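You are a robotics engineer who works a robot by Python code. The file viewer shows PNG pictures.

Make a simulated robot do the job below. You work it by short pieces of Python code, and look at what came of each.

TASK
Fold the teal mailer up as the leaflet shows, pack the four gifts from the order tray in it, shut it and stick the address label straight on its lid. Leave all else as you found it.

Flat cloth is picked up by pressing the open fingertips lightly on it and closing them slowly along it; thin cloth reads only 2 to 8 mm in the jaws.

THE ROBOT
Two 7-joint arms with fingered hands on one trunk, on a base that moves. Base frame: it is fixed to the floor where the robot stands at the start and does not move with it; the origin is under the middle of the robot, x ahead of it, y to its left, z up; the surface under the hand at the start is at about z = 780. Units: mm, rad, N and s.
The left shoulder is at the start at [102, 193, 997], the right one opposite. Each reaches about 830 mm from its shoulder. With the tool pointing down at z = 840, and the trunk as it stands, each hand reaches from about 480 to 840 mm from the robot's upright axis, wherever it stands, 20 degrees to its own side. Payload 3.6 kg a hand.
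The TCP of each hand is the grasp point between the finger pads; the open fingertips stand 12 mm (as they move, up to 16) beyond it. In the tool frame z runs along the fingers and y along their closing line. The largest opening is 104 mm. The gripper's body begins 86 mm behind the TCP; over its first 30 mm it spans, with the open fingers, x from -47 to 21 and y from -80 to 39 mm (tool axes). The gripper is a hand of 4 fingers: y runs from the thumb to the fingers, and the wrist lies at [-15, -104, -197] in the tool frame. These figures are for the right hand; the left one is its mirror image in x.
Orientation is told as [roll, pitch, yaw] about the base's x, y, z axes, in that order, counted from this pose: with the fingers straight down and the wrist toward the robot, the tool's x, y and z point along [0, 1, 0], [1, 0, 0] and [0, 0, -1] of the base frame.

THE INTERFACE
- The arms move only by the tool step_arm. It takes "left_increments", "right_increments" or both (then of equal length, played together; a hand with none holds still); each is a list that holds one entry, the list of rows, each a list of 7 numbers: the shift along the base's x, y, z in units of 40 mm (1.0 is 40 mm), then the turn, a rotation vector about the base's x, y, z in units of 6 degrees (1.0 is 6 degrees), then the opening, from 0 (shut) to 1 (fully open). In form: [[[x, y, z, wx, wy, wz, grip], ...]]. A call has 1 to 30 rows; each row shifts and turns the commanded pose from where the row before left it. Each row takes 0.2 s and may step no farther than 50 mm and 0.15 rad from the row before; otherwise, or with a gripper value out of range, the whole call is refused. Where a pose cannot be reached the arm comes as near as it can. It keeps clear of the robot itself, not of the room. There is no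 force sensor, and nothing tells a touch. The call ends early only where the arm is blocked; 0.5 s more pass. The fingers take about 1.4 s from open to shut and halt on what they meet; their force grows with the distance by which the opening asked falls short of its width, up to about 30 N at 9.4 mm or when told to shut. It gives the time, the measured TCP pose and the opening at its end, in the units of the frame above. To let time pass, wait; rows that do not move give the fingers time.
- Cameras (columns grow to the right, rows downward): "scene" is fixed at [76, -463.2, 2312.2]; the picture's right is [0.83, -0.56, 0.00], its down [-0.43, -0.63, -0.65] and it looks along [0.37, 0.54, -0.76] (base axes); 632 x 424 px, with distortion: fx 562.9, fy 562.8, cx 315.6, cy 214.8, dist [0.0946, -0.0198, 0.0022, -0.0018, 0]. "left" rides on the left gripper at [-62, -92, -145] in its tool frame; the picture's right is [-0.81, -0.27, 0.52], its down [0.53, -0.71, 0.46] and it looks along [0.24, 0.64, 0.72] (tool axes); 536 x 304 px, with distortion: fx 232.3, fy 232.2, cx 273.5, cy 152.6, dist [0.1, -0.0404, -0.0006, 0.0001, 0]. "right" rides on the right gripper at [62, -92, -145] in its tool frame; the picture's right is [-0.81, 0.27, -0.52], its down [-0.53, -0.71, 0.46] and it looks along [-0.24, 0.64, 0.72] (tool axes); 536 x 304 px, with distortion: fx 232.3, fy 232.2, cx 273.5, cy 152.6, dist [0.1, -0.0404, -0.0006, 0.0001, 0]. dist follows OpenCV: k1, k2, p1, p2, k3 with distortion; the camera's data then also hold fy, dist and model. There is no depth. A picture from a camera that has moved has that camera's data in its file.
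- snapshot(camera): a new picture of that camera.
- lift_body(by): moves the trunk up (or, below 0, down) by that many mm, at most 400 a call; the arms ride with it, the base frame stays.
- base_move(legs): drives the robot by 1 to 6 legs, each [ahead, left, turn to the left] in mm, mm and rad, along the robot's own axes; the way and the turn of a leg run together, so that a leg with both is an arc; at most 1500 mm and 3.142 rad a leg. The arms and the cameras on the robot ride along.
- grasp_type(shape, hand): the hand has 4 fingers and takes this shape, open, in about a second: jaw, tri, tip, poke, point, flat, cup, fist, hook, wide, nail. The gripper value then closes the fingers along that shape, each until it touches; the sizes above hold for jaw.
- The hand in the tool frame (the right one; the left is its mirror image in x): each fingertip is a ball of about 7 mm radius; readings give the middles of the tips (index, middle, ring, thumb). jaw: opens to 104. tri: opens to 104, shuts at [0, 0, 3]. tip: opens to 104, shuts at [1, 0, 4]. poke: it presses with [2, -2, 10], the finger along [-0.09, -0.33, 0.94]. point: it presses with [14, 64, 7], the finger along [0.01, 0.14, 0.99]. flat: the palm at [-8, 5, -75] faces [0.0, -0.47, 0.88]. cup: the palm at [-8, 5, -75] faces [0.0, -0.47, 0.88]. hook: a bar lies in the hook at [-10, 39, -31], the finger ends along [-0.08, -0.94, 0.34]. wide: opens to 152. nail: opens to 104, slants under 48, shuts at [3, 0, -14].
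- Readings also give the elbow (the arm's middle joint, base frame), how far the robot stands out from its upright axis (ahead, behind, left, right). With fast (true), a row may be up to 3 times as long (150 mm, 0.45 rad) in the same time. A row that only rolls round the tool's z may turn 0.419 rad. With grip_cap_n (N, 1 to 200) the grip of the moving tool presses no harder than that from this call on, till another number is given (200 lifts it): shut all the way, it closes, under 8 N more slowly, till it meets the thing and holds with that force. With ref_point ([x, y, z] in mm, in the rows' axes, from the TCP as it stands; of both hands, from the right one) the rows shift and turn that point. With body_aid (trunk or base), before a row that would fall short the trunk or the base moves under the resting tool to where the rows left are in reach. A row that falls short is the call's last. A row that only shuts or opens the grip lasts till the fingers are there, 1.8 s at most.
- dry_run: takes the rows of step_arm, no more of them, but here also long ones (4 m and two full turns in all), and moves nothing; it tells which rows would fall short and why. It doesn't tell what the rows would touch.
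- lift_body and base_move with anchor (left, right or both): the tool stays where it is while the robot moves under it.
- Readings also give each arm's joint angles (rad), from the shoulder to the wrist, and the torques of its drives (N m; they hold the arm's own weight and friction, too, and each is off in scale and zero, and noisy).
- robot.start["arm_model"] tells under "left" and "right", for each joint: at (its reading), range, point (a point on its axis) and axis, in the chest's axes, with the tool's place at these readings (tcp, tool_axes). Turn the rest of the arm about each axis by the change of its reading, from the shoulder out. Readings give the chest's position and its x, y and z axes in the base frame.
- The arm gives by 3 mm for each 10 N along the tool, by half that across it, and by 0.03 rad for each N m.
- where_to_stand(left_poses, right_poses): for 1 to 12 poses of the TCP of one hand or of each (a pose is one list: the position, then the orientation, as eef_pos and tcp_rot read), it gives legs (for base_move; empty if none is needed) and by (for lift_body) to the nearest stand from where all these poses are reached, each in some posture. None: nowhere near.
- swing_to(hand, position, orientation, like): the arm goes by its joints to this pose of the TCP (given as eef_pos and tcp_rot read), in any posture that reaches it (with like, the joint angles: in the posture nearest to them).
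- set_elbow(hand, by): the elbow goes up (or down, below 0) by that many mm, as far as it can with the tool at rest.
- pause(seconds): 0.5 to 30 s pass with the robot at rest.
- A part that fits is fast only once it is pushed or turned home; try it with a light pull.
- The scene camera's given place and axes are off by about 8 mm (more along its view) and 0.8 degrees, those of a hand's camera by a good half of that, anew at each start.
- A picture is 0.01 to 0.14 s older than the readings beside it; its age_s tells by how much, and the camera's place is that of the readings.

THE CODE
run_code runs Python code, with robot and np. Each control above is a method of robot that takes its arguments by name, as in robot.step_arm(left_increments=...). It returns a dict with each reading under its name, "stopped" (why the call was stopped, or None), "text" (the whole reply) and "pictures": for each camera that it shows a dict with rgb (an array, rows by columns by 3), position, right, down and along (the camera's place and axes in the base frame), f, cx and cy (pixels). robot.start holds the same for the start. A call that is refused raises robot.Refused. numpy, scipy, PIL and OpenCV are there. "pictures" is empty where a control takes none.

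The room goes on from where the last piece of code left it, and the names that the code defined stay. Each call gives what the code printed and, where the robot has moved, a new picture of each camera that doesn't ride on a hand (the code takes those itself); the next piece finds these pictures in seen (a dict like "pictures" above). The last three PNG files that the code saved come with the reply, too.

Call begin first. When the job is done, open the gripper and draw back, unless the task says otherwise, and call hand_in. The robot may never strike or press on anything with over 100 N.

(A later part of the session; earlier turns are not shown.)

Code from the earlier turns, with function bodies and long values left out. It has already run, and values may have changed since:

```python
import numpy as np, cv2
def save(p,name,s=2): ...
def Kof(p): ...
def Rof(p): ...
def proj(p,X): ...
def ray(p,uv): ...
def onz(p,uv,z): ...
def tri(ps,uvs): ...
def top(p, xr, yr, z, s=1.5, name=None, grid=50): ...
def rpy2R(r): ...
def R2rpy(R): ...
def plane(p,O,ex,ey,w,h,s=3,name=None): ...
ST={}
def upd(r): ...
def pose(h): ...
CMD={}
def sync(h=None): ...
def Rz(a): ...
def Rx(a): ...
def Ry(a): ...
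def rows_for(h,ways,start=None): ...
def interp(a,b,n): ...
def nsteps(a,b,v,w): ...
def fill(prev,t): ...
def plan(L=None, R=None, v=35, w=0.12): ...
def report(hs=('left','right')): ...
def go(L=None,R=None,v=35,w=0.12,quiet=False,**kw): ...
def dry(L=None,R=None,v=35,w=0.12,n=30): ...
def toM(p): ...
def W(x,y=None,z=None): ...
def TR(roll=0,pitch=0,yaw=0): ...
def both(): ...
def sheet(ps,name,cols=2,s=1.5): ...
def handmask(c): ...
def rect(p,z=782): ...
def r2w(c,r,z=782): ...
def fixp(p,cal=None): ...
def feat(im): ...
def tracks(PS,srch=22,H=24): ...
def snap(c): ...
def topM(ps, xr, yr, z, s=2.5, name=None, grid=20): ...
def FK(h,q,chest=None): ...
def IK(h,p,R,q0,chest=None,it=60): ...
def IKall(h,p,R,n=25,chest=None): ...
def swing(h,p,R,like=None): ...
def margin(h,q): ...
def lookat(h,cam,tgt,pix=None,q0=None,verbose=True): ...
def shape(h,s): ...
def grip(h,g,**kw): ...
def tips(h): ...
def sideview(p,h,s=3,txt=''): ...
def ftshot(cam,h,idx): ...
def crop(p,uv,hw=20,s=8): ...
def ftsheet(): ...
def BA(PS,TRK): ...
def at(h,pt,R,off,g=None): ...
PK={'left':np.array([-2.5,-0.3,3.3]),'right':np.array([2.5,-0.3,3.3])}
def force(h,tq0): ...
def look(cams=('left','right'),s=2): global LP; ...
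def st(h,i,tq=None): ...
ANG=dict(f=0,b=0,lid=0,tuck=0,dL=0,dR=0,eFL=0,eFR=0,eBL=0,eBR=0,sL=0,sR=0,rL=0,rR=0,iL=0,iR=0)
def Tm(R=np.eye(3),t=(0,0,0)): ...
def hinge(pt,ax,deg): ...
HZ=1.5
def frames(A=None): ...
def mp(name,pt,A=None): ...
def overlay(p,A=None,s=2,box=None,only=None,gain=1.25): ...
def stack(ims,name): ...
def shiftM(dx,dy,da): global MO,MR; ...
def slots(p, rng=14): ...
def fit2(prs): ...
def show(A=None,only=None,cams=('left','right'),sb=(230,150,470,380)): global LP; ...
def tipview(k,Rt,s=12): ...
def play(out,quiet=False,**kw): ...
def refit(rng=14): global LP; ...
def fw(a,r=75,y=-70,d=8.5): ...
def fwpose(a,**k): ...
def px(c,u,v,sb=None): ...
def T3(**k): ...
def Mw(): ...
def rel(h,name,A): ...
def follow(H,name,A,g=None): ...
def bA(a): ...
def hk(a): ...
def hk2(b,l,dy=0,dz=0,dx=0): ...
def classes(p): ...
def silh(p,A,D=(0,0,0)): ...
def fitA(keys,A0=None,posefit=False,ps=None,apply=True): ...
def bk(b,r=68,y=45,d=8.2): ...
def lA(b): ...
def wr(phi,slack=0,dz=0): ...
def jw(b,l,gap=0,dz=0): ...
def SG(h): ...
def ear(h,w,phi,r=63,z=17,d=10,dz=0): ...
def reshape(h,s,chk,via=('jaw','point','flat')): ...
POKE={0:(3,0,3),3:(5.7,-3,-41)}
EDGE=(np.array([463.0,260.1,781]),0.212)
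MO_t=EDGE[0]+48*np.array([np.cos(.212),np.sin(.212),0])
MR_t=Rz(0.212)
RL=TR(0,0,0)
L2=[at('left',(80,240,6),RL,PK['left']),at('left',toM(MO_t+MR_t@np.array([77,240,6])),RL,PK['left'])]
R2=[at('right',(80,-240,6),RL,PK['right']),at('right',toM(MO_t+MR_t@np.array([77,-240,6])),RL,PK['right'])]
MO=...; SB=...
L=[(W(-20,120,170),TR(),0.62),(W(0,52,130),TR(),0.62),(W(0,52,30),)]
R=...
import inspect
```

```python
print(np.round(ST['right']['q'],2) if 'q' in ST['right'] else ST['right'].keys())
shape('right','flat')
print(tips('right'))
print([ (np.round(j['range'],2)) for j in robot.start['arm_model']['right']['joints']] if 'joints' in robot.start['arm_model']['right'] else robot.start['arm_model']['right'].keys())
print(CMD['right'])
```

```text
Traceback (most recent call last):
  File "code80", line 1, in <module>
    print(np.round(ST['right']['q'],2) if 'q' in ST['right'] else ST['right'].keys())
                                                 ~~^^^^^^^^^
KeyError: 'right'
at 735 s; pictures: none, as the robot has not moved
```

```python
FT={'right':np.array([-10,107,-20.]),'left':np.array([10,107,-20.])}
def keyposes(h):
    s=1 if h=='left' else -1
    P=[]
    R=TR(0,-0.25,0)
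    P.append(('under',at(h,(-100,s*190,-12),R,FT[h])))
    P.append(('up',at(h,(-20,s*128,70),R,FT[h])))
    P.append(('nudge',at(h,(80,s*85,205),R,FT[h])))
    for nm,u,z,pp in [('j0',-110,95,-0.8),('j1',0,100,-1.05),('j2',25,85,-0.5),('j3',30,65,0),('j4',4,35,0)]:
        P.append((nm,at(h,(-10,s*(120-u),z),TR(0,pp,-s*np.pi/2),np.zeros(3))))
    return P
for sh in [(0,0),(90,0),(90,-80)]:
    d=W(sh[0],sh[1],0)-W(0,0,0)
    print('shift',sh)
    for nm,wp in keyposes('right'):
        sol=IKall('right',wp[0]-d,wp[1],n=14)
        print(' ',nm,len(sol),[np.round(q,1).tolist() if not isinstance(q,tuple) else q for q in sol[:3]])
```

```text
2.37, -0.16, -1.12,  0.02]), array([-541.4 , -141.64,   92.78]))]
  nudge 11 [(np.float64(0.24487052237419737), array([ 0.99,  0.4 , -0.62,  2.27,  0.07, -1.72,  0.73]), array([-293.8 , -281.05,  146.45])), (np.float64(0.24472415930295544), array([ 1.17,  0.58, -0.84,  2.27,  0.21, -1.68,  0.98]), array([-268.98, -327.79,  193.16])), (np.float64(0.24358679318976817), array([ 2.38,  0.65, -2.19,  2.27, -2.6 ,  1.27, -1.19]), array([-201.02, -343.9 ,  459.34]))]
  j0 10 [(np.float64(0.3131337080741994), array([ 1.35,  0.76, -0.89,  0.7 , -0.6 ,  1.69,  1.27]), array([-260.28, -372.83,  249.03])), (np.float64(0.2580130351671448), array([ 1.27,  0.7 , -0.62,  0.71,  2.33, -1.75, -1.81]), array([-262.52, -363.15,  233.76])), (np.float64(0.255637284144151), array([ 1.27,  0.7 , -0.61,  0.7 , -0.82,  1.75,  1.34]), array([-262.34, -362.66,  233.4 ]))]
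  j1 9 [(np.float64(0.5095977913420136), array([ 1.27,  0.67, -1.02,  0.88, -0.31,  1.5 ,  1.2 ]), array([-261.52, -350.36,  220.84])), (np.float64(0.4234845339882478), array([ 1.13,  0.56, -0.56,  0.88, -0.68,  1.58,  1.36]), array([-272.55, -326.54,  188.92])), (np.float64(0.4034953798927474), array([ 1.11,  0.53, -0.49,  0.88, -0.74,  1.6 ,  1.38]), array([-273.48, -321.31,  184.31]))]
  j2 12 [(np.float64(0.9312656869821336), array([ 1.44,  0.82, -1.19,  1.33, -0.77,  1.08,  1.6 ]), array([-259.26, -384.13,  267.69])), (np.float64(0.6659852333777567), array([ 1.14,  0.63, -0.58,  1.33,  1.92, -1.34, -1.36]), array([-277.23, -345.83,  200.38])), (np.float64(0.6514180649645265), array([ 1.13,  0.62, -0.56,  1.33,  1.9 , -1.36, -1.35]), array([-277.65, -343.13,  197.62]))]
  j3 10 [(np.float64(0.7289584509558091), array([ 1.95,  0.74, -1.84,  1.5 , -1.01,  0.84,  2.03]), array([-208.57, -363.92,  359.38])), (np.float64(0.6346126815836217), array([ 1.32,  0.61, -0.83,  1.5 ,  1.49, -1.37, -0.97]), array([-244.52, -337.36,  228.3 ])), (np.float64(0.6174095993208493), array([ 1.31,  0.6 , -0.81,  1.5 ,  1.48, -1.39, -0.97]), array([-245.44, -334.86,  224.7 ]))]
  j4 10 [(np.float64(0.688561108319474), array([ 1.3 ,  0.66, -0.87,  1.44,  1.54, -1.32, -1.08]), array([-254.67, -348.51,  226.96])), (np.float64(0.6688507987216812), array([ 1.28,  0.65, -0.83,  1.44,  1.52, -1.34, -1.08]), array([-255.88, -345.85,  222.78])), (np.float64(0.6516886222482539), array([ 1.26,  0.64, -0.8 ,  1.44,  1.5 , -1.36, -1.08]), array([-256.79, -343.37,  219.26]))]
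shift (90, 0)
  under 8 [(np.float64(0.16462837796342056), array([-0.56,  0.12,  0.02,  2.35, -0.07, -0.42,  0.18]), array([-708.48, -213.04,  210.71])), (np.float64(0.16459877543453993), array([-0.52, -0.2 ,  0.19,  2.35,  0.53, -0.5 , -0.6 ]), array([-699.99, -116.94,  204.4 ])), (np.float64(0.1642837665899739), array([ 0.03,  1.1 , -0.99,  2.35, -0.9 , -1.12,  1.7 ]), array([-513.47, -441.84,  238.98]))]
  up 0 []
  nudge 0 []
  j0 11 [(np.float64(0.4783687361057247), array([ 0.85,  0.97, -0.48,  1.29, -0.65,  1.53,  1.39]), array([-365.51, -424.33,  226.12])), (np.float64(0.4776041694929598), array([ 0.85,  0.97, -0.48,  1.29, -0.65,  1.53,  1.39]), array([-365.71, -424.12,  225.7 ])), (np.float64(0.35497884738092855), array([ 0.86,  0.98, -0.5 ,  1.29,  2.51, -1.52, -1.77]), array([-365.07, -425.84,  228.65]))]
  j1 9 [(np.float64(0.7190038835264845), array([ 0.98,  0.93, -0.9 ,  1.4 , -0.28,  1.29,  1.16]), array([-342.78, -410.96,  220.62])), (np.float64(0.7084255124743226), array([ 0.94,  0.91, -0.83,  1.4 , -0.33,  1.3 ,  1.2 ]), array([-346.55, -407.47,  213.56])), (np.float64(0.6214832785083306), array([ 0.78,  0.76, -0.48,  1.4 , -0.59,  1.39,  1.37]), array([-363.88, -380.91,  175.3 ]))]
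  j2 11 [(np.float64(0.7545079480582526), array([ 0.86,  0.83, -0.51,  1.76,  1.95, -1.19, -1.26]), array([-351.06, -394.58,  195.46])), (np.float64(0.7543525065233003), array([ 0.86,  0.82, -0.5 ,  1.76, -1.19,  1.19,  1.89]), array([-351.36, -393.67,  194.3 ])), (np.float64(0.6969015223517587), array([ 0.79,  0.71, -0.35,  1.76, -1.3 ,  1.31,  1.93]), array([-357.25, -371.71,  169.74]))]
  j3 10 [(np.float64(0.599740863126085), array([ 1.16,  0.82, -0.84,  1.91,  1.48, -1.27, -0.77]), array([-297.39, -387.86,  226.47])), (np.float64(0.5997232492266407), array([ 2.  ,  0.93, -1.93,  1.91, -1.24,  0.7 ,  2.29]), array([-247.87, -407.8 ,  370.52])), (np.float64(0.5995336567806053), array([ 1.06,  0.75, -0.69,  1.91,  1.41, -1.38, -0.79]), array([-304.98, -372.95,  202.62]))]
  j4 10 [(np.float64(0.6575646853201353), array([ 1.11,  0.87, -0.85,  1.86,  1.51, -1.21, -0.89]), array([-313.06, -398.62,  226.38])), (np.float64(0.6575074302709654), array([ 0.98,  0.78, -0.65,  1.86,  1.42, -1.35, -0.91]), array([-323.53, -380.64,  197.01])), (np.float64(0.6572769250026433), array([ 1.01,  0.8 , -0.7 ,  1.86,  1.44, -1.31, -0.9 ]), array([-321.18, -385.46,  203.89]))]
shift (90, -80)
  under 6 [(np.float64(0.18530162853013588), array([-0.53,  0.01, -0.24,  2.33, -0.53, -0.47,  0.41]), array([-705.97, -170.92,  203.41])), (np.float64(0.18512706218627484), array([ 0.08,  0.8 , -1.05,  2.33, -0.91, -1.22,  1.44]), array([-535.69, -380.52,  169.97])), (np.float64(0.18462493438854244), array([-0.57, -0.2 , -0.13,  2.33, -0.13, -0.39, -0.11]), array([-706.81, -109.29,  216.23]))]
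  up 6 [(np.float64(0.05160389146597133), array([ 0.32,  0.48, -0.98,  2.46, -0.65, -1.48,  0.97]), array([-488.  , -298.34,  106.31])), (np.float64(0.051568743253543214), array([-0.23, -0.15, -0.48,  2.46, -0.6 , -0.94,  0.21]), array([-637.64, -115.59,  144.  ])), (np.float64(0.051532819693221654), array([-0.19, -0.07, -0.51,  2.46, -0.63, -0.99,  0.31]), array([-629.8 , -138.09,  134.25]))]
  nudge 9 [(np.float64(0.08843665837323389), array([ 2.23,  0.35, -2.01,  2.42, -2.51,  1.69, -0.97]), array([-156.88, -258.46,  432.53])), (np.float64(0.08816469367206459), array([ 0.71, -0.02, -0.74,  2.43, -0.47, -1.87,  0.46]), array([-366.52, -147.42,   93.46])), (np.float64(0.08717235275427454), array([ 0.48, -0.31, -0.6 ,  2.42, -0.65, -1.66,  0.12]), array([-434.68,  -62.6 ,  100.67]))]
  j0 11 [(np.float64(0.6693506340187412), array([ 0.79,  0.87, -0.44,  1.5 , -0.77,  1.34,  1.52]), array([-368.6 , -405.37,  199.26])), (np.float64(0.6559774814828847), array([ 0.77,  0.86, -0.41,  1.51, -0.79,  1.35,  1.53]), array([-369.79, -402.7 ,  195.59])), (np.float64(0.5522595637375693), array([ 0.72,  0.73, -0.23,  1.5 , -0.94,  1.45,  1.62]), array([-373.81, -379.05,  169.62]))]
  j1 10 [(np.float64(0.938673074761244), array([ 1.03,  0.84, -1.01,  1.52, -0.3 ,  1.07,  1.16]), array([-325.05, -390.58,  206.98])), (np.float64(0.7977839930415631), array([ 0.78,  0.64, -0.52,  1.52, -0.71,  1.21,  1.44]), array([-357.28, -350.35,  152.53])), (np.float64(0.7709950621406096), array([ 0.76,  0.61, -0.47,  1.52, -0.76,  1.24,  1.47]), array([-360.55, -343.01,  146.04]))]
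  j2 12 [(np.float64(0.6959203478717078), array([ 0.87,  0.61, -0.52,  1.82,  1.7 , -1.17, -1.07]), array([-332.8 , -342.3 ,  158.18])), (np.float64(0.6958979731281492), array([ 1.12,  0.82, -0.93,  1.82,  1.96, -0.88, -1.16]), array([-306.22, -387.64,  218.17])), (np.float64(0.6958565723023862), array([ 0.87,  0.61, -0.52,  1.82,  1.7 , -1.18, -1.07]), array([-333.35, -340.9 ,  156.89]))]
  j3 10 [(np.float64(0.6168039024536152), array([ 1.16,  0.57, -0.84,  1.9 ,  1.28, -1.35, -0.62]), array([-269.73, -325.73,  190.9 ])), (np.float64(0.6004143468712189), array([ 1.12,  0.54, -0.78,  1.9 ,  1.25, -1.41, -0.63]), array([-274.91, -316.92,  180.06])), (np.float64(0.5890240065129411), array([ 1.11,  0.53, -0.76,  1.9 ,  1.24, -1.42, -0.64]), array([-276.02, -314.89,  177.78]))]
  j4 10 [(np.float64(0.6524503632326271), array([ 1.11,  0.64, -0.85,  1.86,  1.31, -1.28, -0.72]), array([-286.48, -344.13,  190.72])), (np.float64(0.6521440056837022), array([ 1.07,  0.61, -0.79,  1.86,  1.28, -1.33, -0.73]), array([-291.54, -336.64,  180.64])), (np.float64(0.6469348558907653), array([ 1.04,  0.59, -0.75,  1.86,  1.26, -1.36, -0.74]), array([-294.64, -331.62,  174.56]))]
at 735 s; pictures: none, as the robot has not moved
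```

```python
shape('right','flat')
print(ST['right_fingertips'])
RF=TR(0,-0.25,0)
wp=at('right',(20,-230,215),RF,FT['right'])
ok=swing('right',wp[0],wp[1],like=[1.0,0.7,-0.8,2.2,0.1,-1.6,0.9])
print(ok, ST['right_joint angles'], toM(np.array(ST['right_elbow'])))
report(); print(tips('right'))
```

```text
[[10.2, 94.0, -20.6], [-10.8, 103.1, -16.8], [-32.8, 92.6, -18.5], [42.9, 53.7, -45.7]]
right pos [ -78.8 -220.   169.7] err [-0.1 -0.   0.6] rot 0.003 w 0.1
[0.668, 1.121, -0.278, 2.512, 0.51, -1.351, 0.956]
True [0.668, 1.121, -0.278, 2.512, 0.51, -1.351, 0.956] [-402.6  -454.59  254.7 ]
left pos [ 2.2 51.9 14.9] err [ 2.2 -0.1  6.4] rot 0.004 w 56.5
right pos [ -78.8 -220.   169.7] err [-0.1 -0.   0.6] rot 0.003 w 0.1
[[   7.5  -209.18  213.22]
 [  19.23 -230.77  214.63]
 [  10.61 -253.49  217.32]
 [ -35.09 -179.77  229.83]]
at 740 s; pictures: scene
```

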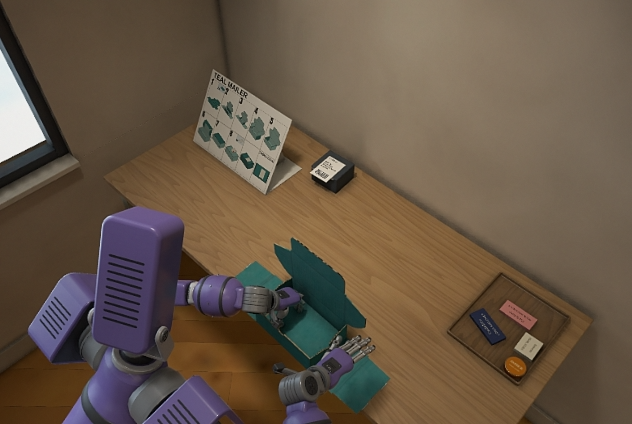

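```python
print(toM(np.array(ST['chest position'])), ST['chest axes'], ST['trunk travel left (down, up)'])
print(ST['left_fingertips'], tips('left'))
show(ANG,sb=SB)
```

```text
[-473.88   17.65  399.2 ] [[0.8669, 0.1739, -0.4671], [-0.1967, 0.9805, 0.0], [0.458, 0.0919, 0.8842]] [-406.0, 130.0]
[[-6.3, 34.6, 4.2], [11.0, 36.9, 3.2], [26.9, 40.2, 0.6], [0.3, -35.0, 3.3]] [[ 36.82  45.58  10.82]
 [ 39.14  62.88  11.78]
 [ 42.45  78.78  14.34]
 [-32.78  52.26  11.49]]
at 740 s; pictures: hands.png, sc.png
```

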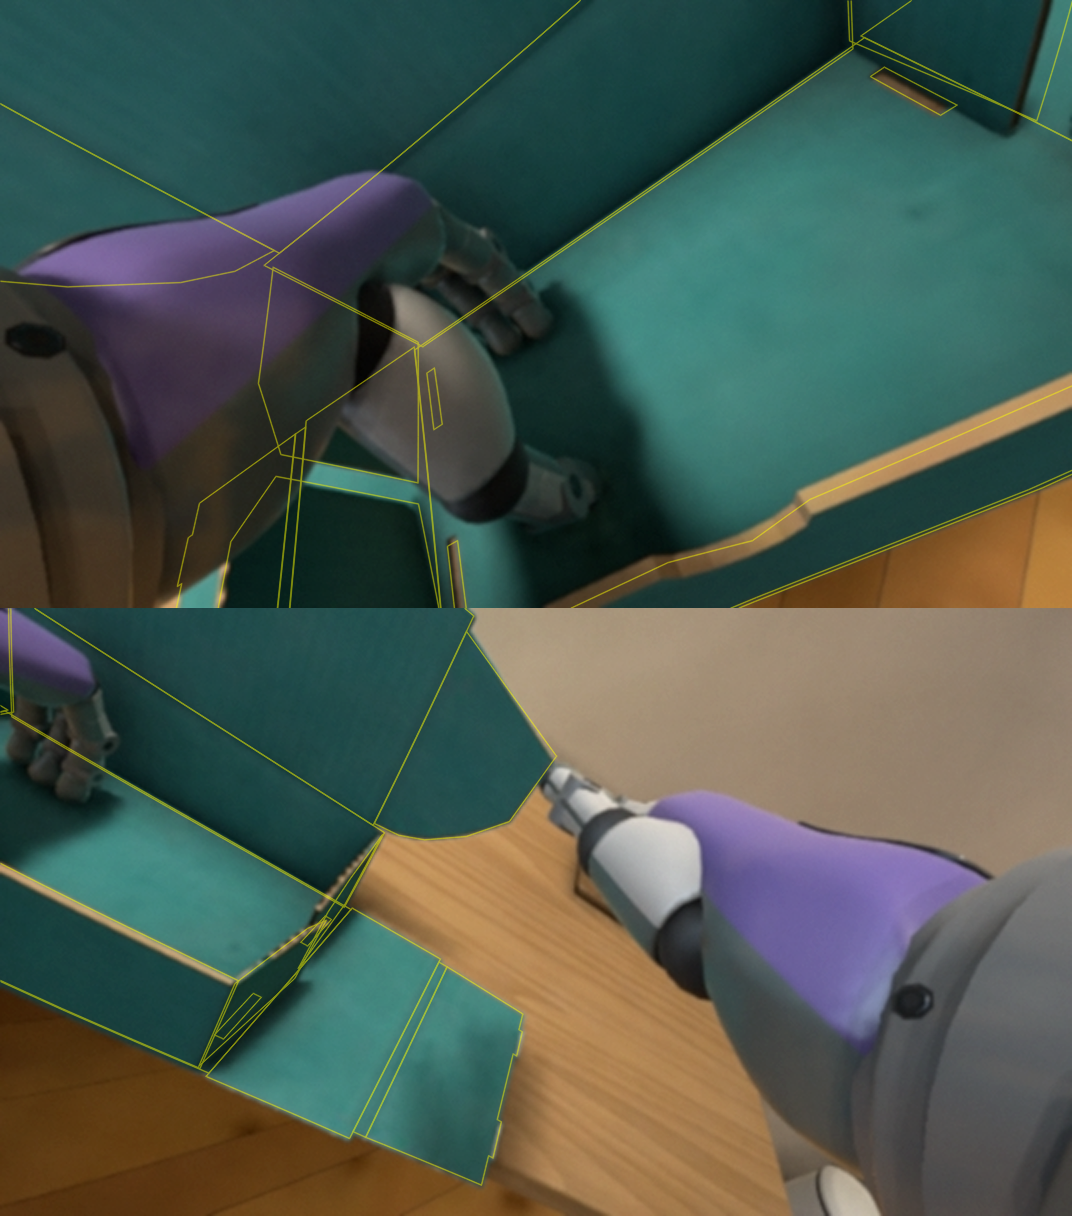

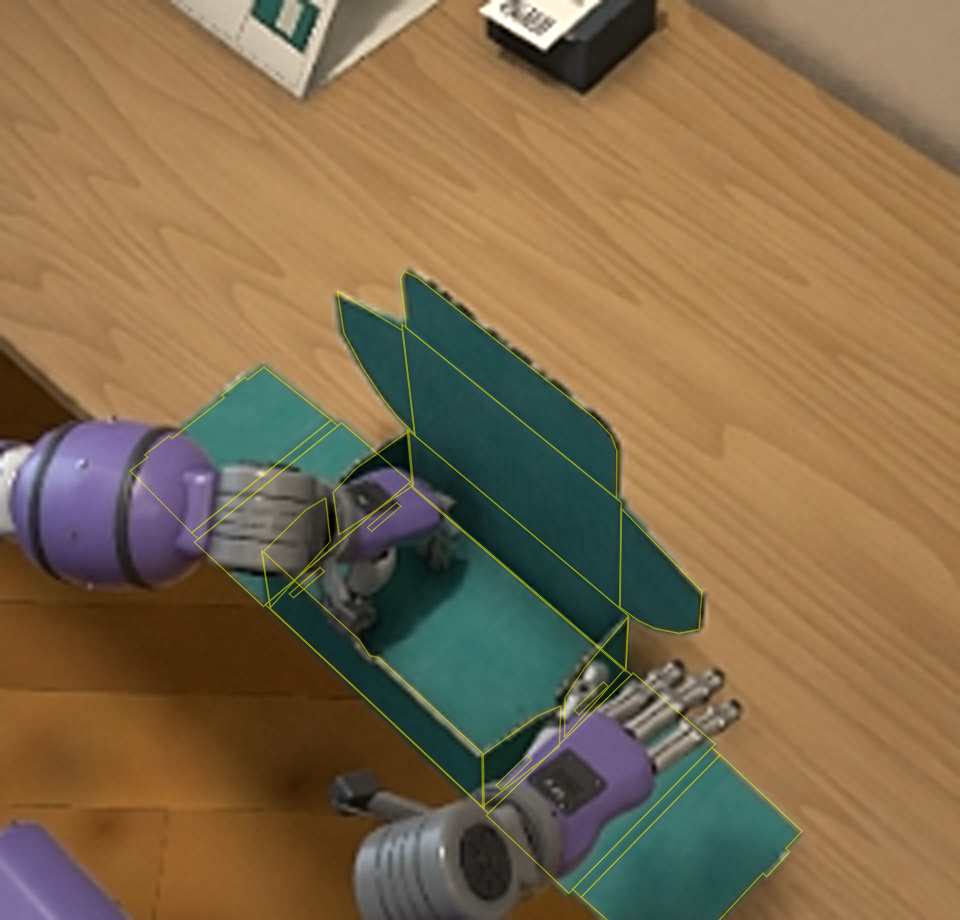

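```python
FT['right']=np.array([-10.8,104,-17.5]); FT['left']=np.array([10.8,104,-17.5])
P=[at('right',(45,-200,215),RF,FT['right']),at('right',(48,-85,215),RF,FT['right']),at('right',(84,-85,215),RF,FT['right'])]
print(dry(R=P))
go(R=P[:2],v=30); go(R=P[2],v=8); print(tips('right'))
go(R=[P[1],at('right',(35,-240,200),RF,FT['right'])],v=25)
show(ANG,sb=SB)
print(fitA(['b','lid'],ANG,apply=False))
```

```text
DRY(8 rows): every row is in reach
True
right pos [-46.7 -73.2 172.2] err [ 1.7  1.  -0.1] rot 0.001 w 0.1
right pos [-10.3 -74.8 173.7] err [ 2.1 -0.6  1.4] rot 0.003 w 0.1
[[  76.07  -63.96  217.05]
 [  87.8   -85.55  218.43]
 [  79.19 -108.27  221.14]
 [  33.52  -34.55  233.74]]
right pos [ -60.7 -231.4  158. ] err [ 0.7 -2.2  0.7] rot 0.004 w 0.1
fitA {'b': 89.1, 'lid': 0.4} []
{'b': 89.1, 'lid': 0.4}
at 745 s; pictures: scene, hands.png, sc.png
```

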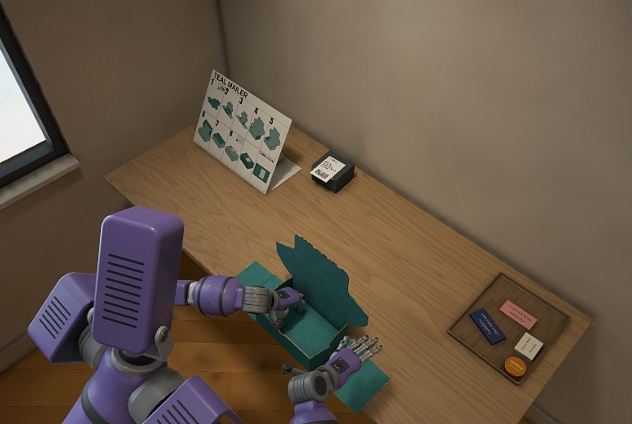

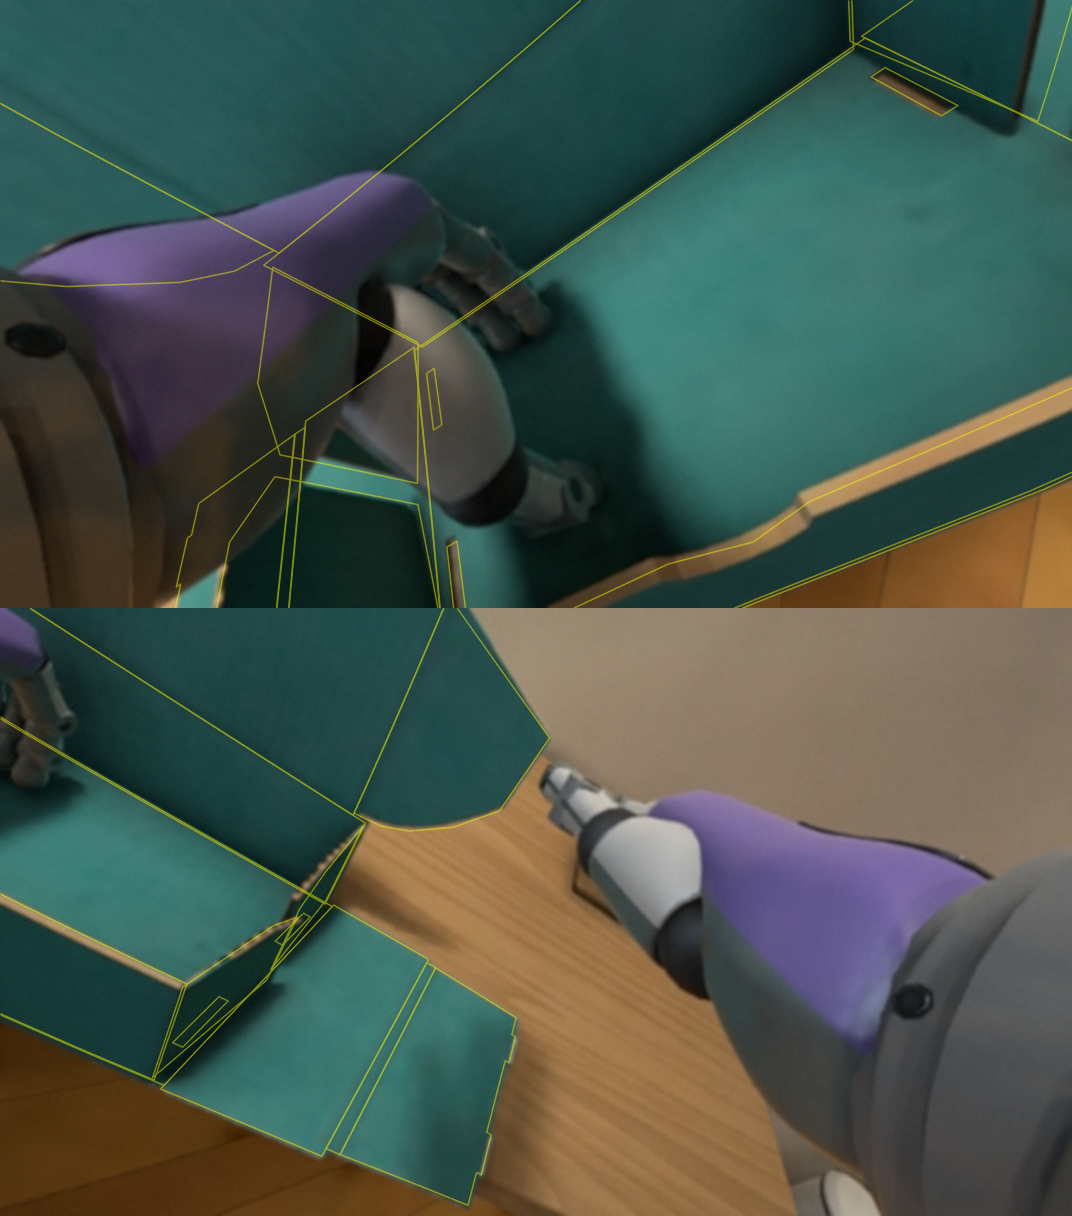

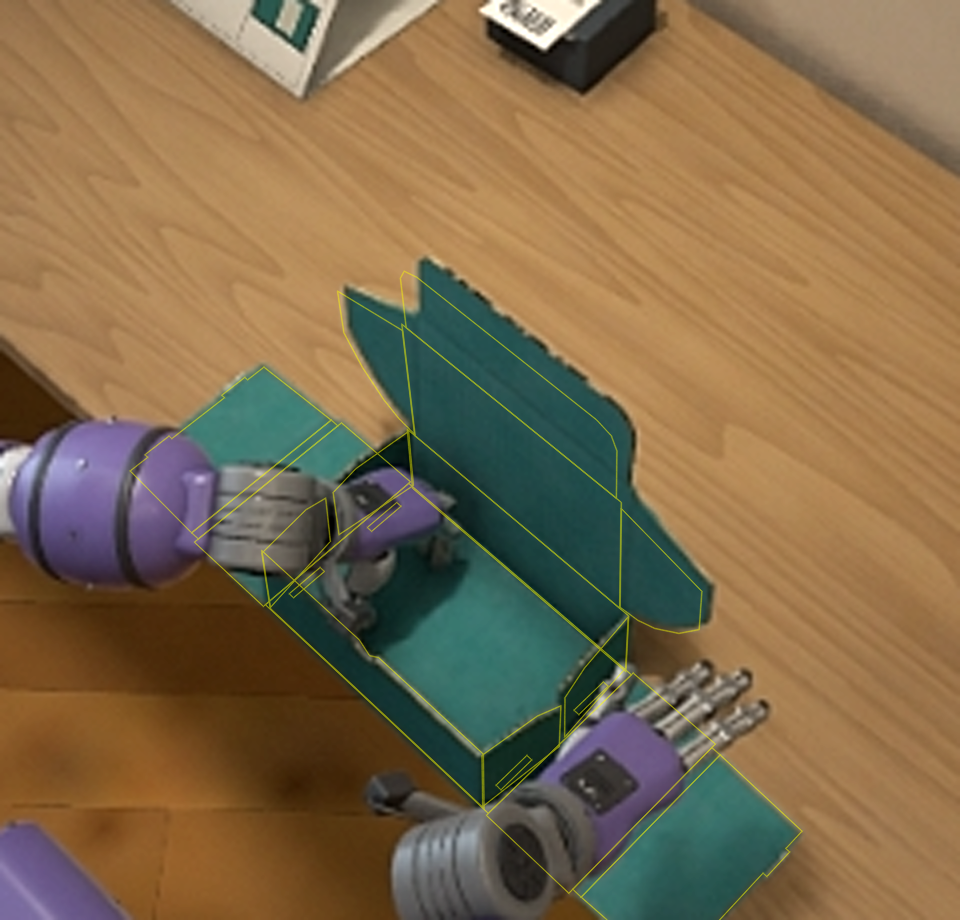

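```python
go(R=[at('right',(48,-200,215),RF,FT['right']),at('right',(55,-85,215),RF,FT['right'])],v=30,quiet=True)
go(R=at('right',(90,-85,215),RF,FT['right']),v=8); print(tips('right')[1])
go(R=[at('right',(50,-85,215),RF,FT['right']),at('right',(45,-240,200),RF,FT['right'])],v=25)
P=[at('right',p,RF,FT['right']) for p in [(0,-260,130),(-95,-230,35),(-97,-200,-18)]]
print(dry(R=P))
go(R=P,v=30)
print(tips('right'), ST['right_joint angles'])
show(ANG,sb=SB)
ANG.update(fitA(['b','lid'],ANG,apply=False))
```

```text
right pos [ -5.4 -73.5 172.1] err [ 1.1  0.7 -0.2] rot 0.003 w 0.1
[ 92.75 -84.3  216.83]
right pos [ -50.2 -230.1  157.7] err [ 1.2 -0.9  0.4] rot 0.003 w 0.1
DRY(9 rows): every row is in reach
True
right pos [-190.6 -188.7  -61.7] err [ 2.8  0.5 -1. ] rot 0.003 w 0.1
[[-105.02 -178.15  -17.02]
 [ -92.58 -199.43  -16.77]
 [-101.2  -222.15  -14.08]
 [-146.9  -148.43   -1.57]] [-0.028, 0.831, -0.473, 2.253, -0.473, -0.853, 1.199]
fitA {'b': 89.5, 'lid': -0.1} []
at 753 s; pictures: scene, hands.png, sc.png
```

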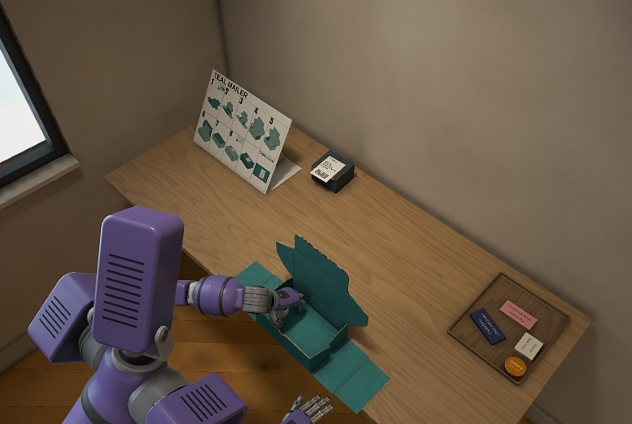

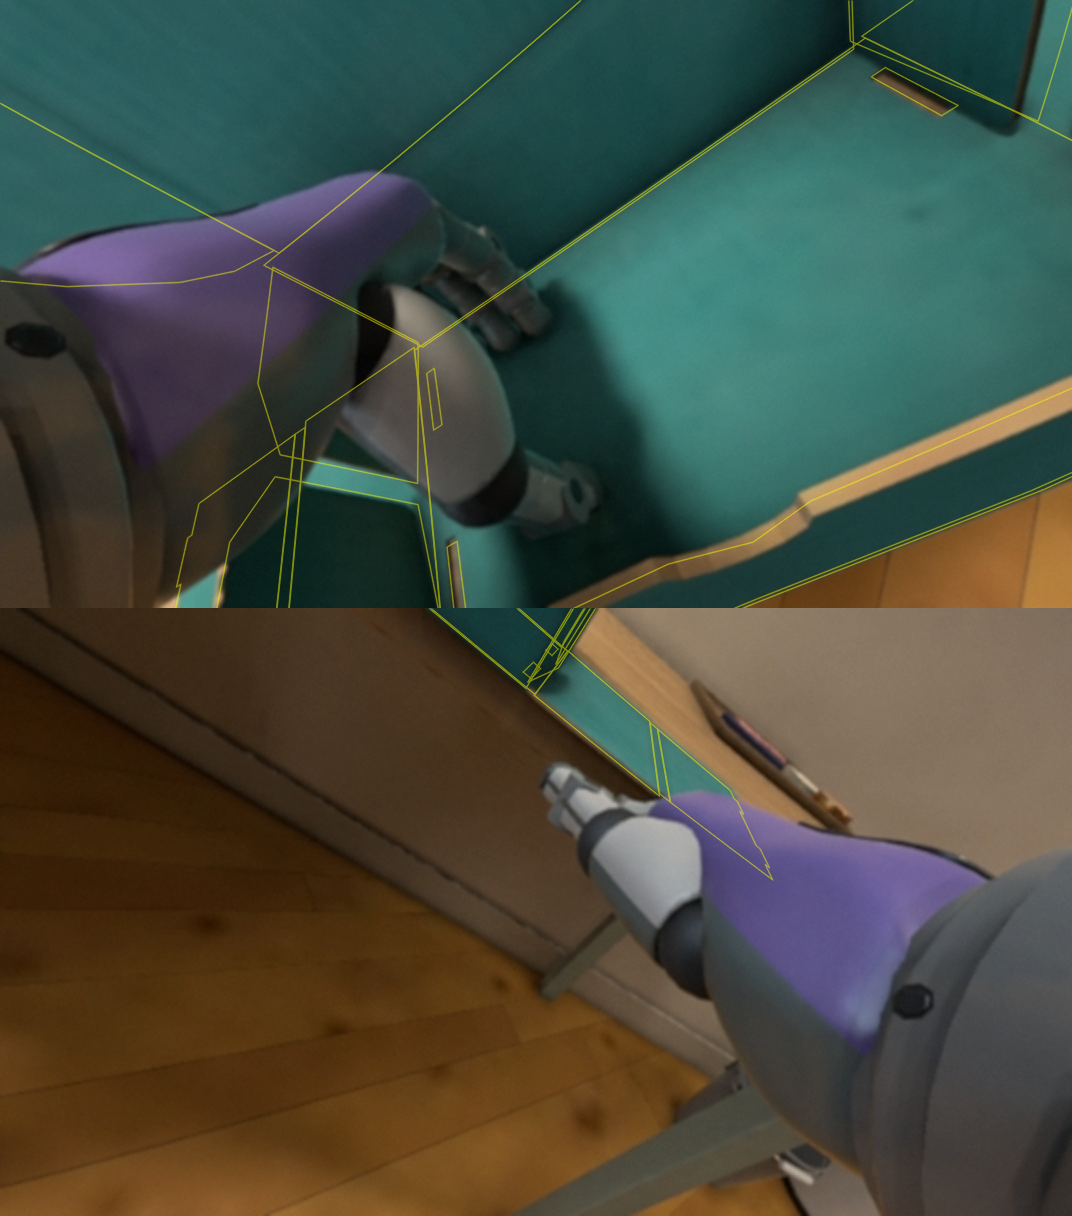

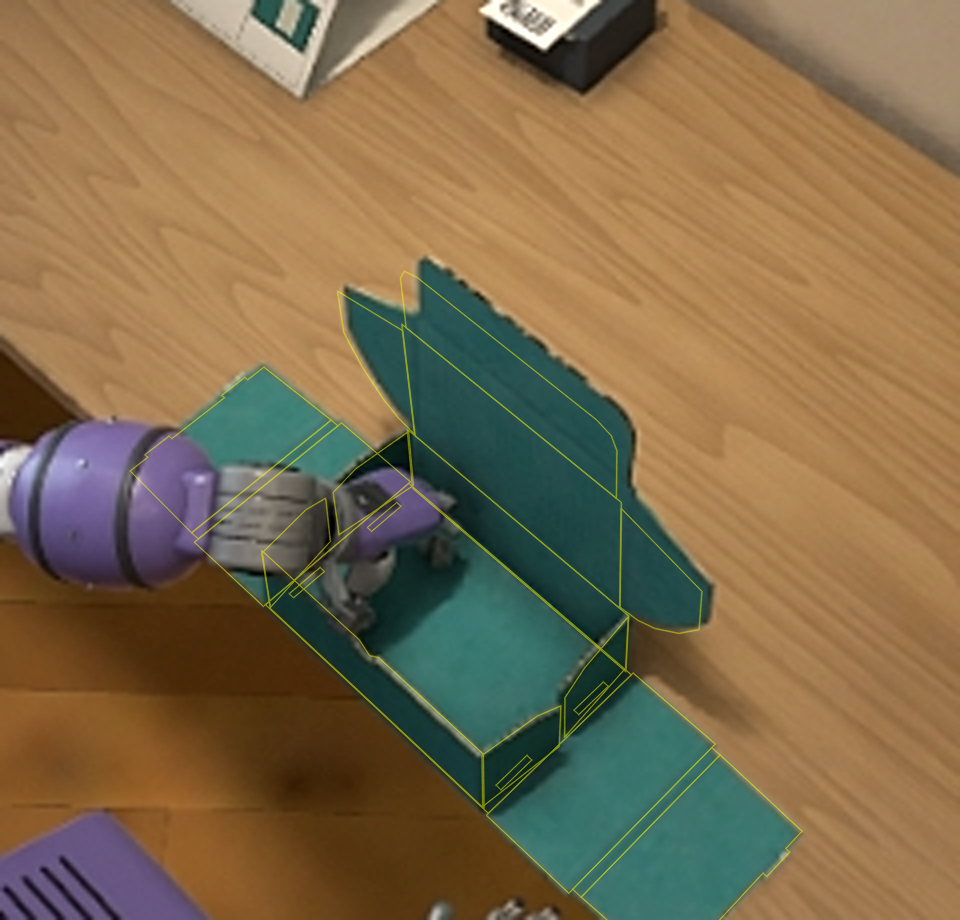

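```python
def fl(h,x,u,z,yaw,pitch=-0.25):
    s=1 if h=='left' else -1
    return at(h,(x,s*(120-u),z),TR(0,pitch,-s*yaw),FT[h])
h='right'
go(R=fl(h,-68,-80,-18,0),v=12); print(tips(h))
go(R=[fl(h,-67,-80,14,0),fl(h,-45,-80,26,0.1)],v=8); print(tips(h))
ANG['sR']=33
show(ANG,sb=SB)
```

```text
right pos [-164.2 -189.6  -61.2] err [ 0.3 -0.4 -0.5] rot 0.003 w 0.1
[[ -78.5  -179.1   -16.69]
 [ -66.05 -200.38  -16.47]
 [ -74.67 -223.1   -13.76]
 [-120.34 -149.38   -1.16]]
right pos [-141.  -200.1  -16.5] err [ 1.1 -1.2  0.2] rot 0.009 w 96.1
[[ -56.88 -179.67   30.54]
 [ -42.33 -200.68   29.95]
 [ -48.55 -225.19   30.49]
 [-100.86 -156.1    43.48]]
at 756 s; pictures: scene, hands.png, sc.png
```

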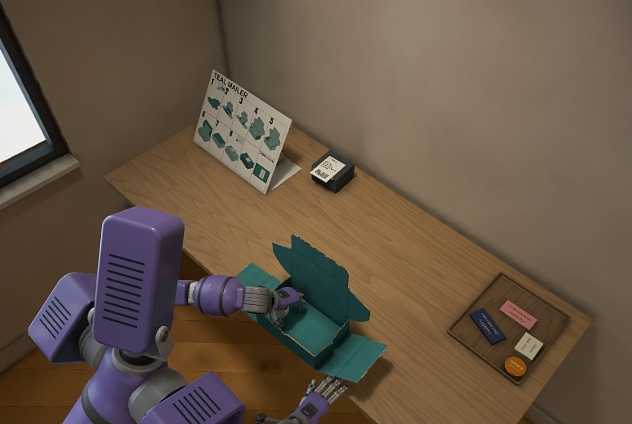

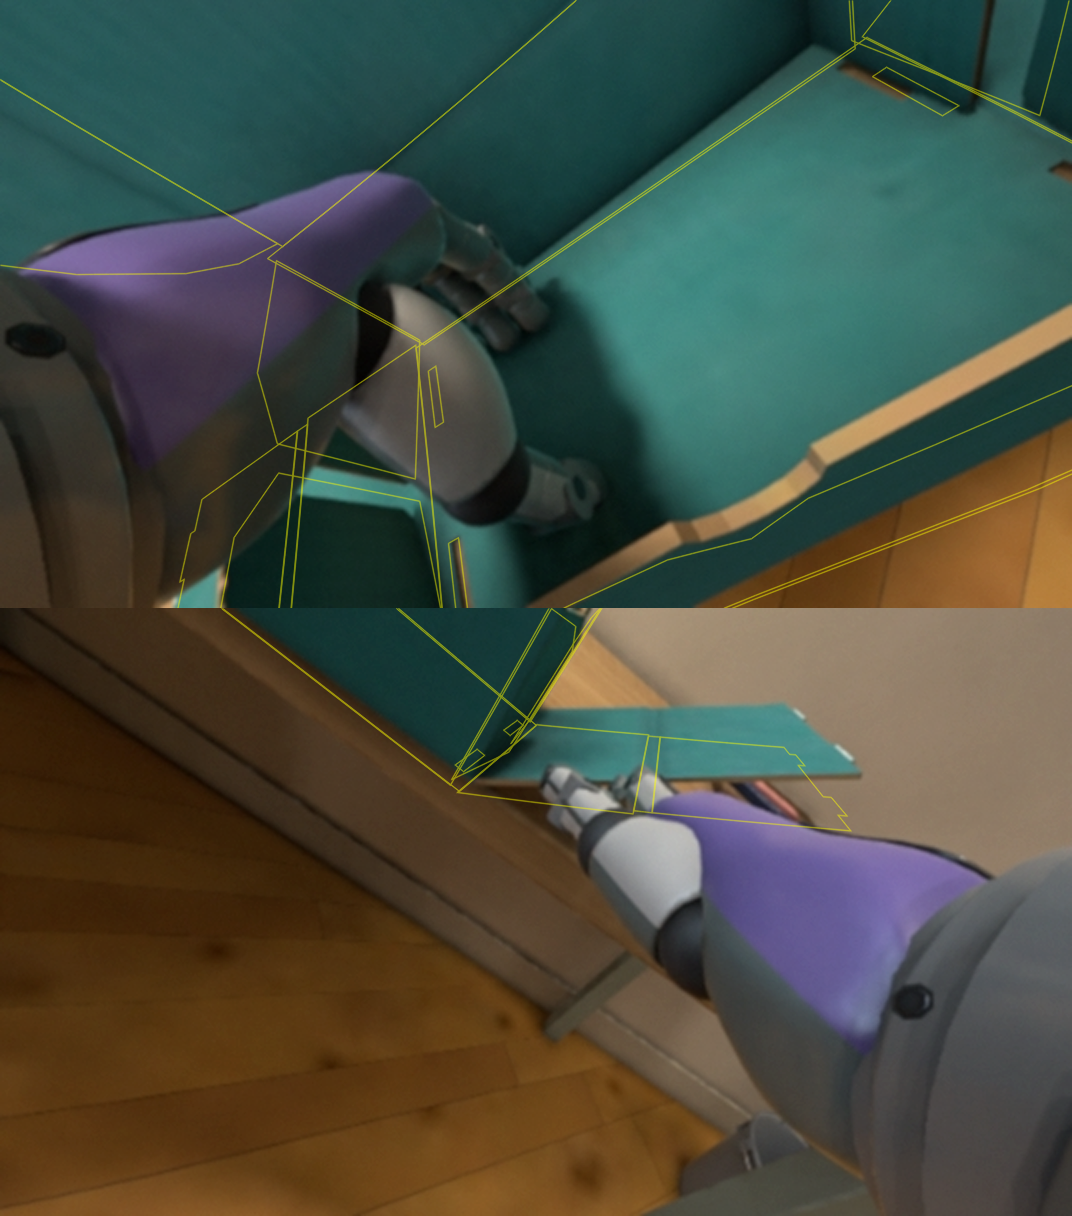

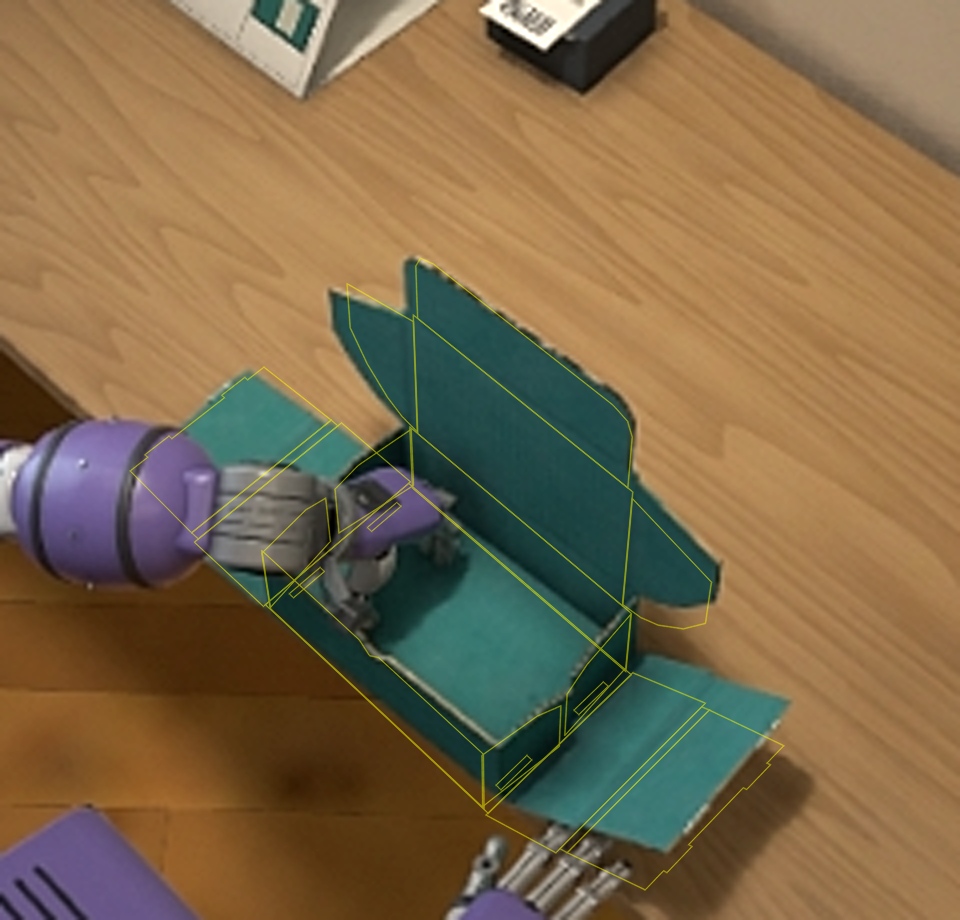

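```python
import copy
MO0=copy.deepcopy(globals().get('MO')); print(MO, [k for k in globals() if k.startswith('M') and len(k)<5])
shiftM(5,0,0.08)
r=fitA(['sR','b','lid'],ANG,posefit=True,apply=True); print(r); ANG.update(r)
print(MO); print(tips('right'),tips('left'))
show(ANG,sb=SB)
```

```text
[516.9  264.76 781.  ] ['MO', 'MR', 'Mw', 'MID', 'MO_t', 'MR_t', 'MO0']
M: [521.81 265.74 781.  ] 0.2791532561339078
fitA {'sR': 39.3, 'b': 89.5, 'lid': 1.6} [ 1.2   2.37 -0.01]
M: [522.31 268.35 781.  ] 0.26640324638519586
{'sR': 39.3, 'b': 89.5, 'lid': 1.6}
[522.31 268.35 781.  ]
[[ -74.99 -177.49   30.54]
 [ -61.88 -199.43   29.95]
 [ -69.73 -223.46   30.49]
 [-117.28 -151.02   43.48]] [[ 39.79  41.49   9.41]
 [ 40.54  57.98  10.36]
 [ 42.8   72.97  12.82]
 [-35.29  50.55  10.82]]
at 756 s; pictures: hands.png, sc.png
```

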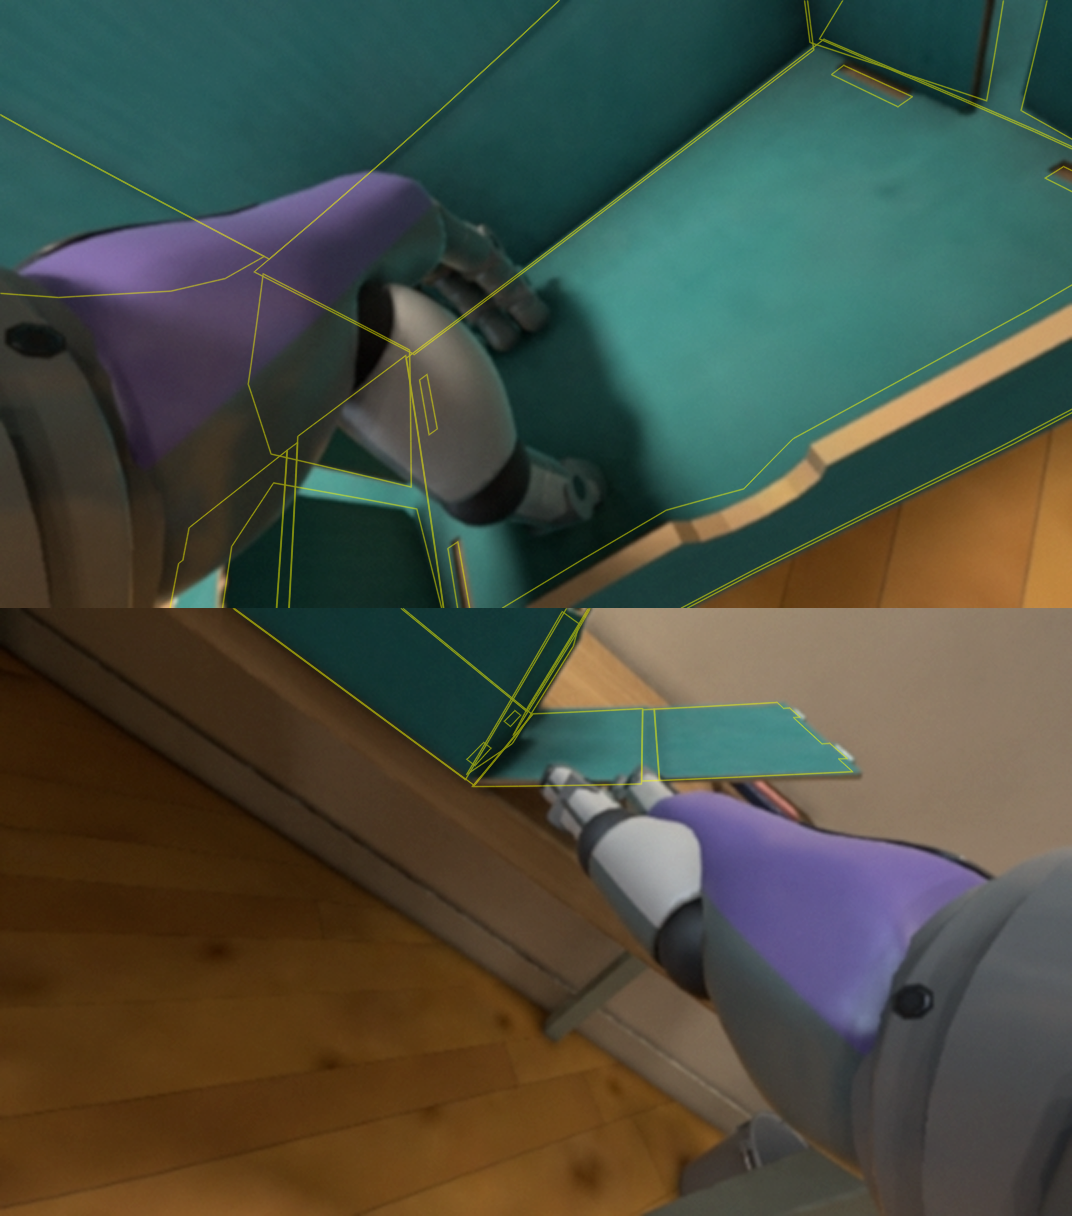

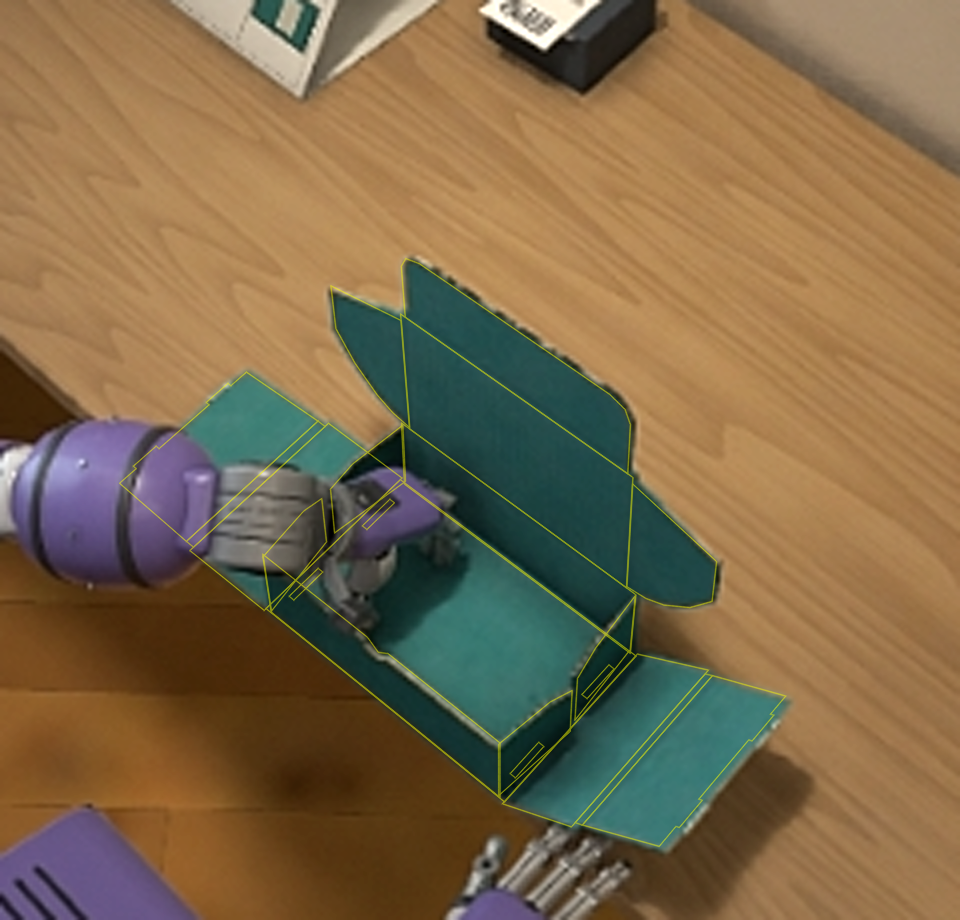

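```python
print(ST['right_fingertips'])
FT['right']=np.array(ST['right_fingertips'][1]); FT['left']=FT['right']*[-1,1,1]
P=[fl(h,-60,-76,38,0.35,-0.35),fl(h,-55,-74,42,0.7,-0.42),fl(h,-25,-72,48,0.8,-0.42)]
P2=[fl(h,-15,-52,62,0.95,-0.42),fl(h,-10,-30,72,1.1,-0.42),fl(h,-10,-10,75,1.15,-0.42)]
print(dry(R=P+P2))
go(R=P,v=12,w=0.08); print(tips(h))
ANG['sR']=40
show(ANG,sb=SB)
```

```text
[[12.6, 94.5, -24.8], [-9.7, 106.5, -21.3], [-33.5, 98.4, -24.0], [40.3, 57.3, -47.3]]
DRY(13 rows): every row is in reach
True
right pos [ -92.  -250.4  -15.2] err [ 1.7 -1.6 -0.3] rot 0.009 w 0.0
[[ -46.34 -185.82   47.64]
 [ -21.65 -193.25   44.19]
 [ -11.79 -215.83   46.11]
 [ -97.48 -198.17   51.05]]
at 760 s; pictures: scene, hands.png, sc.png
```

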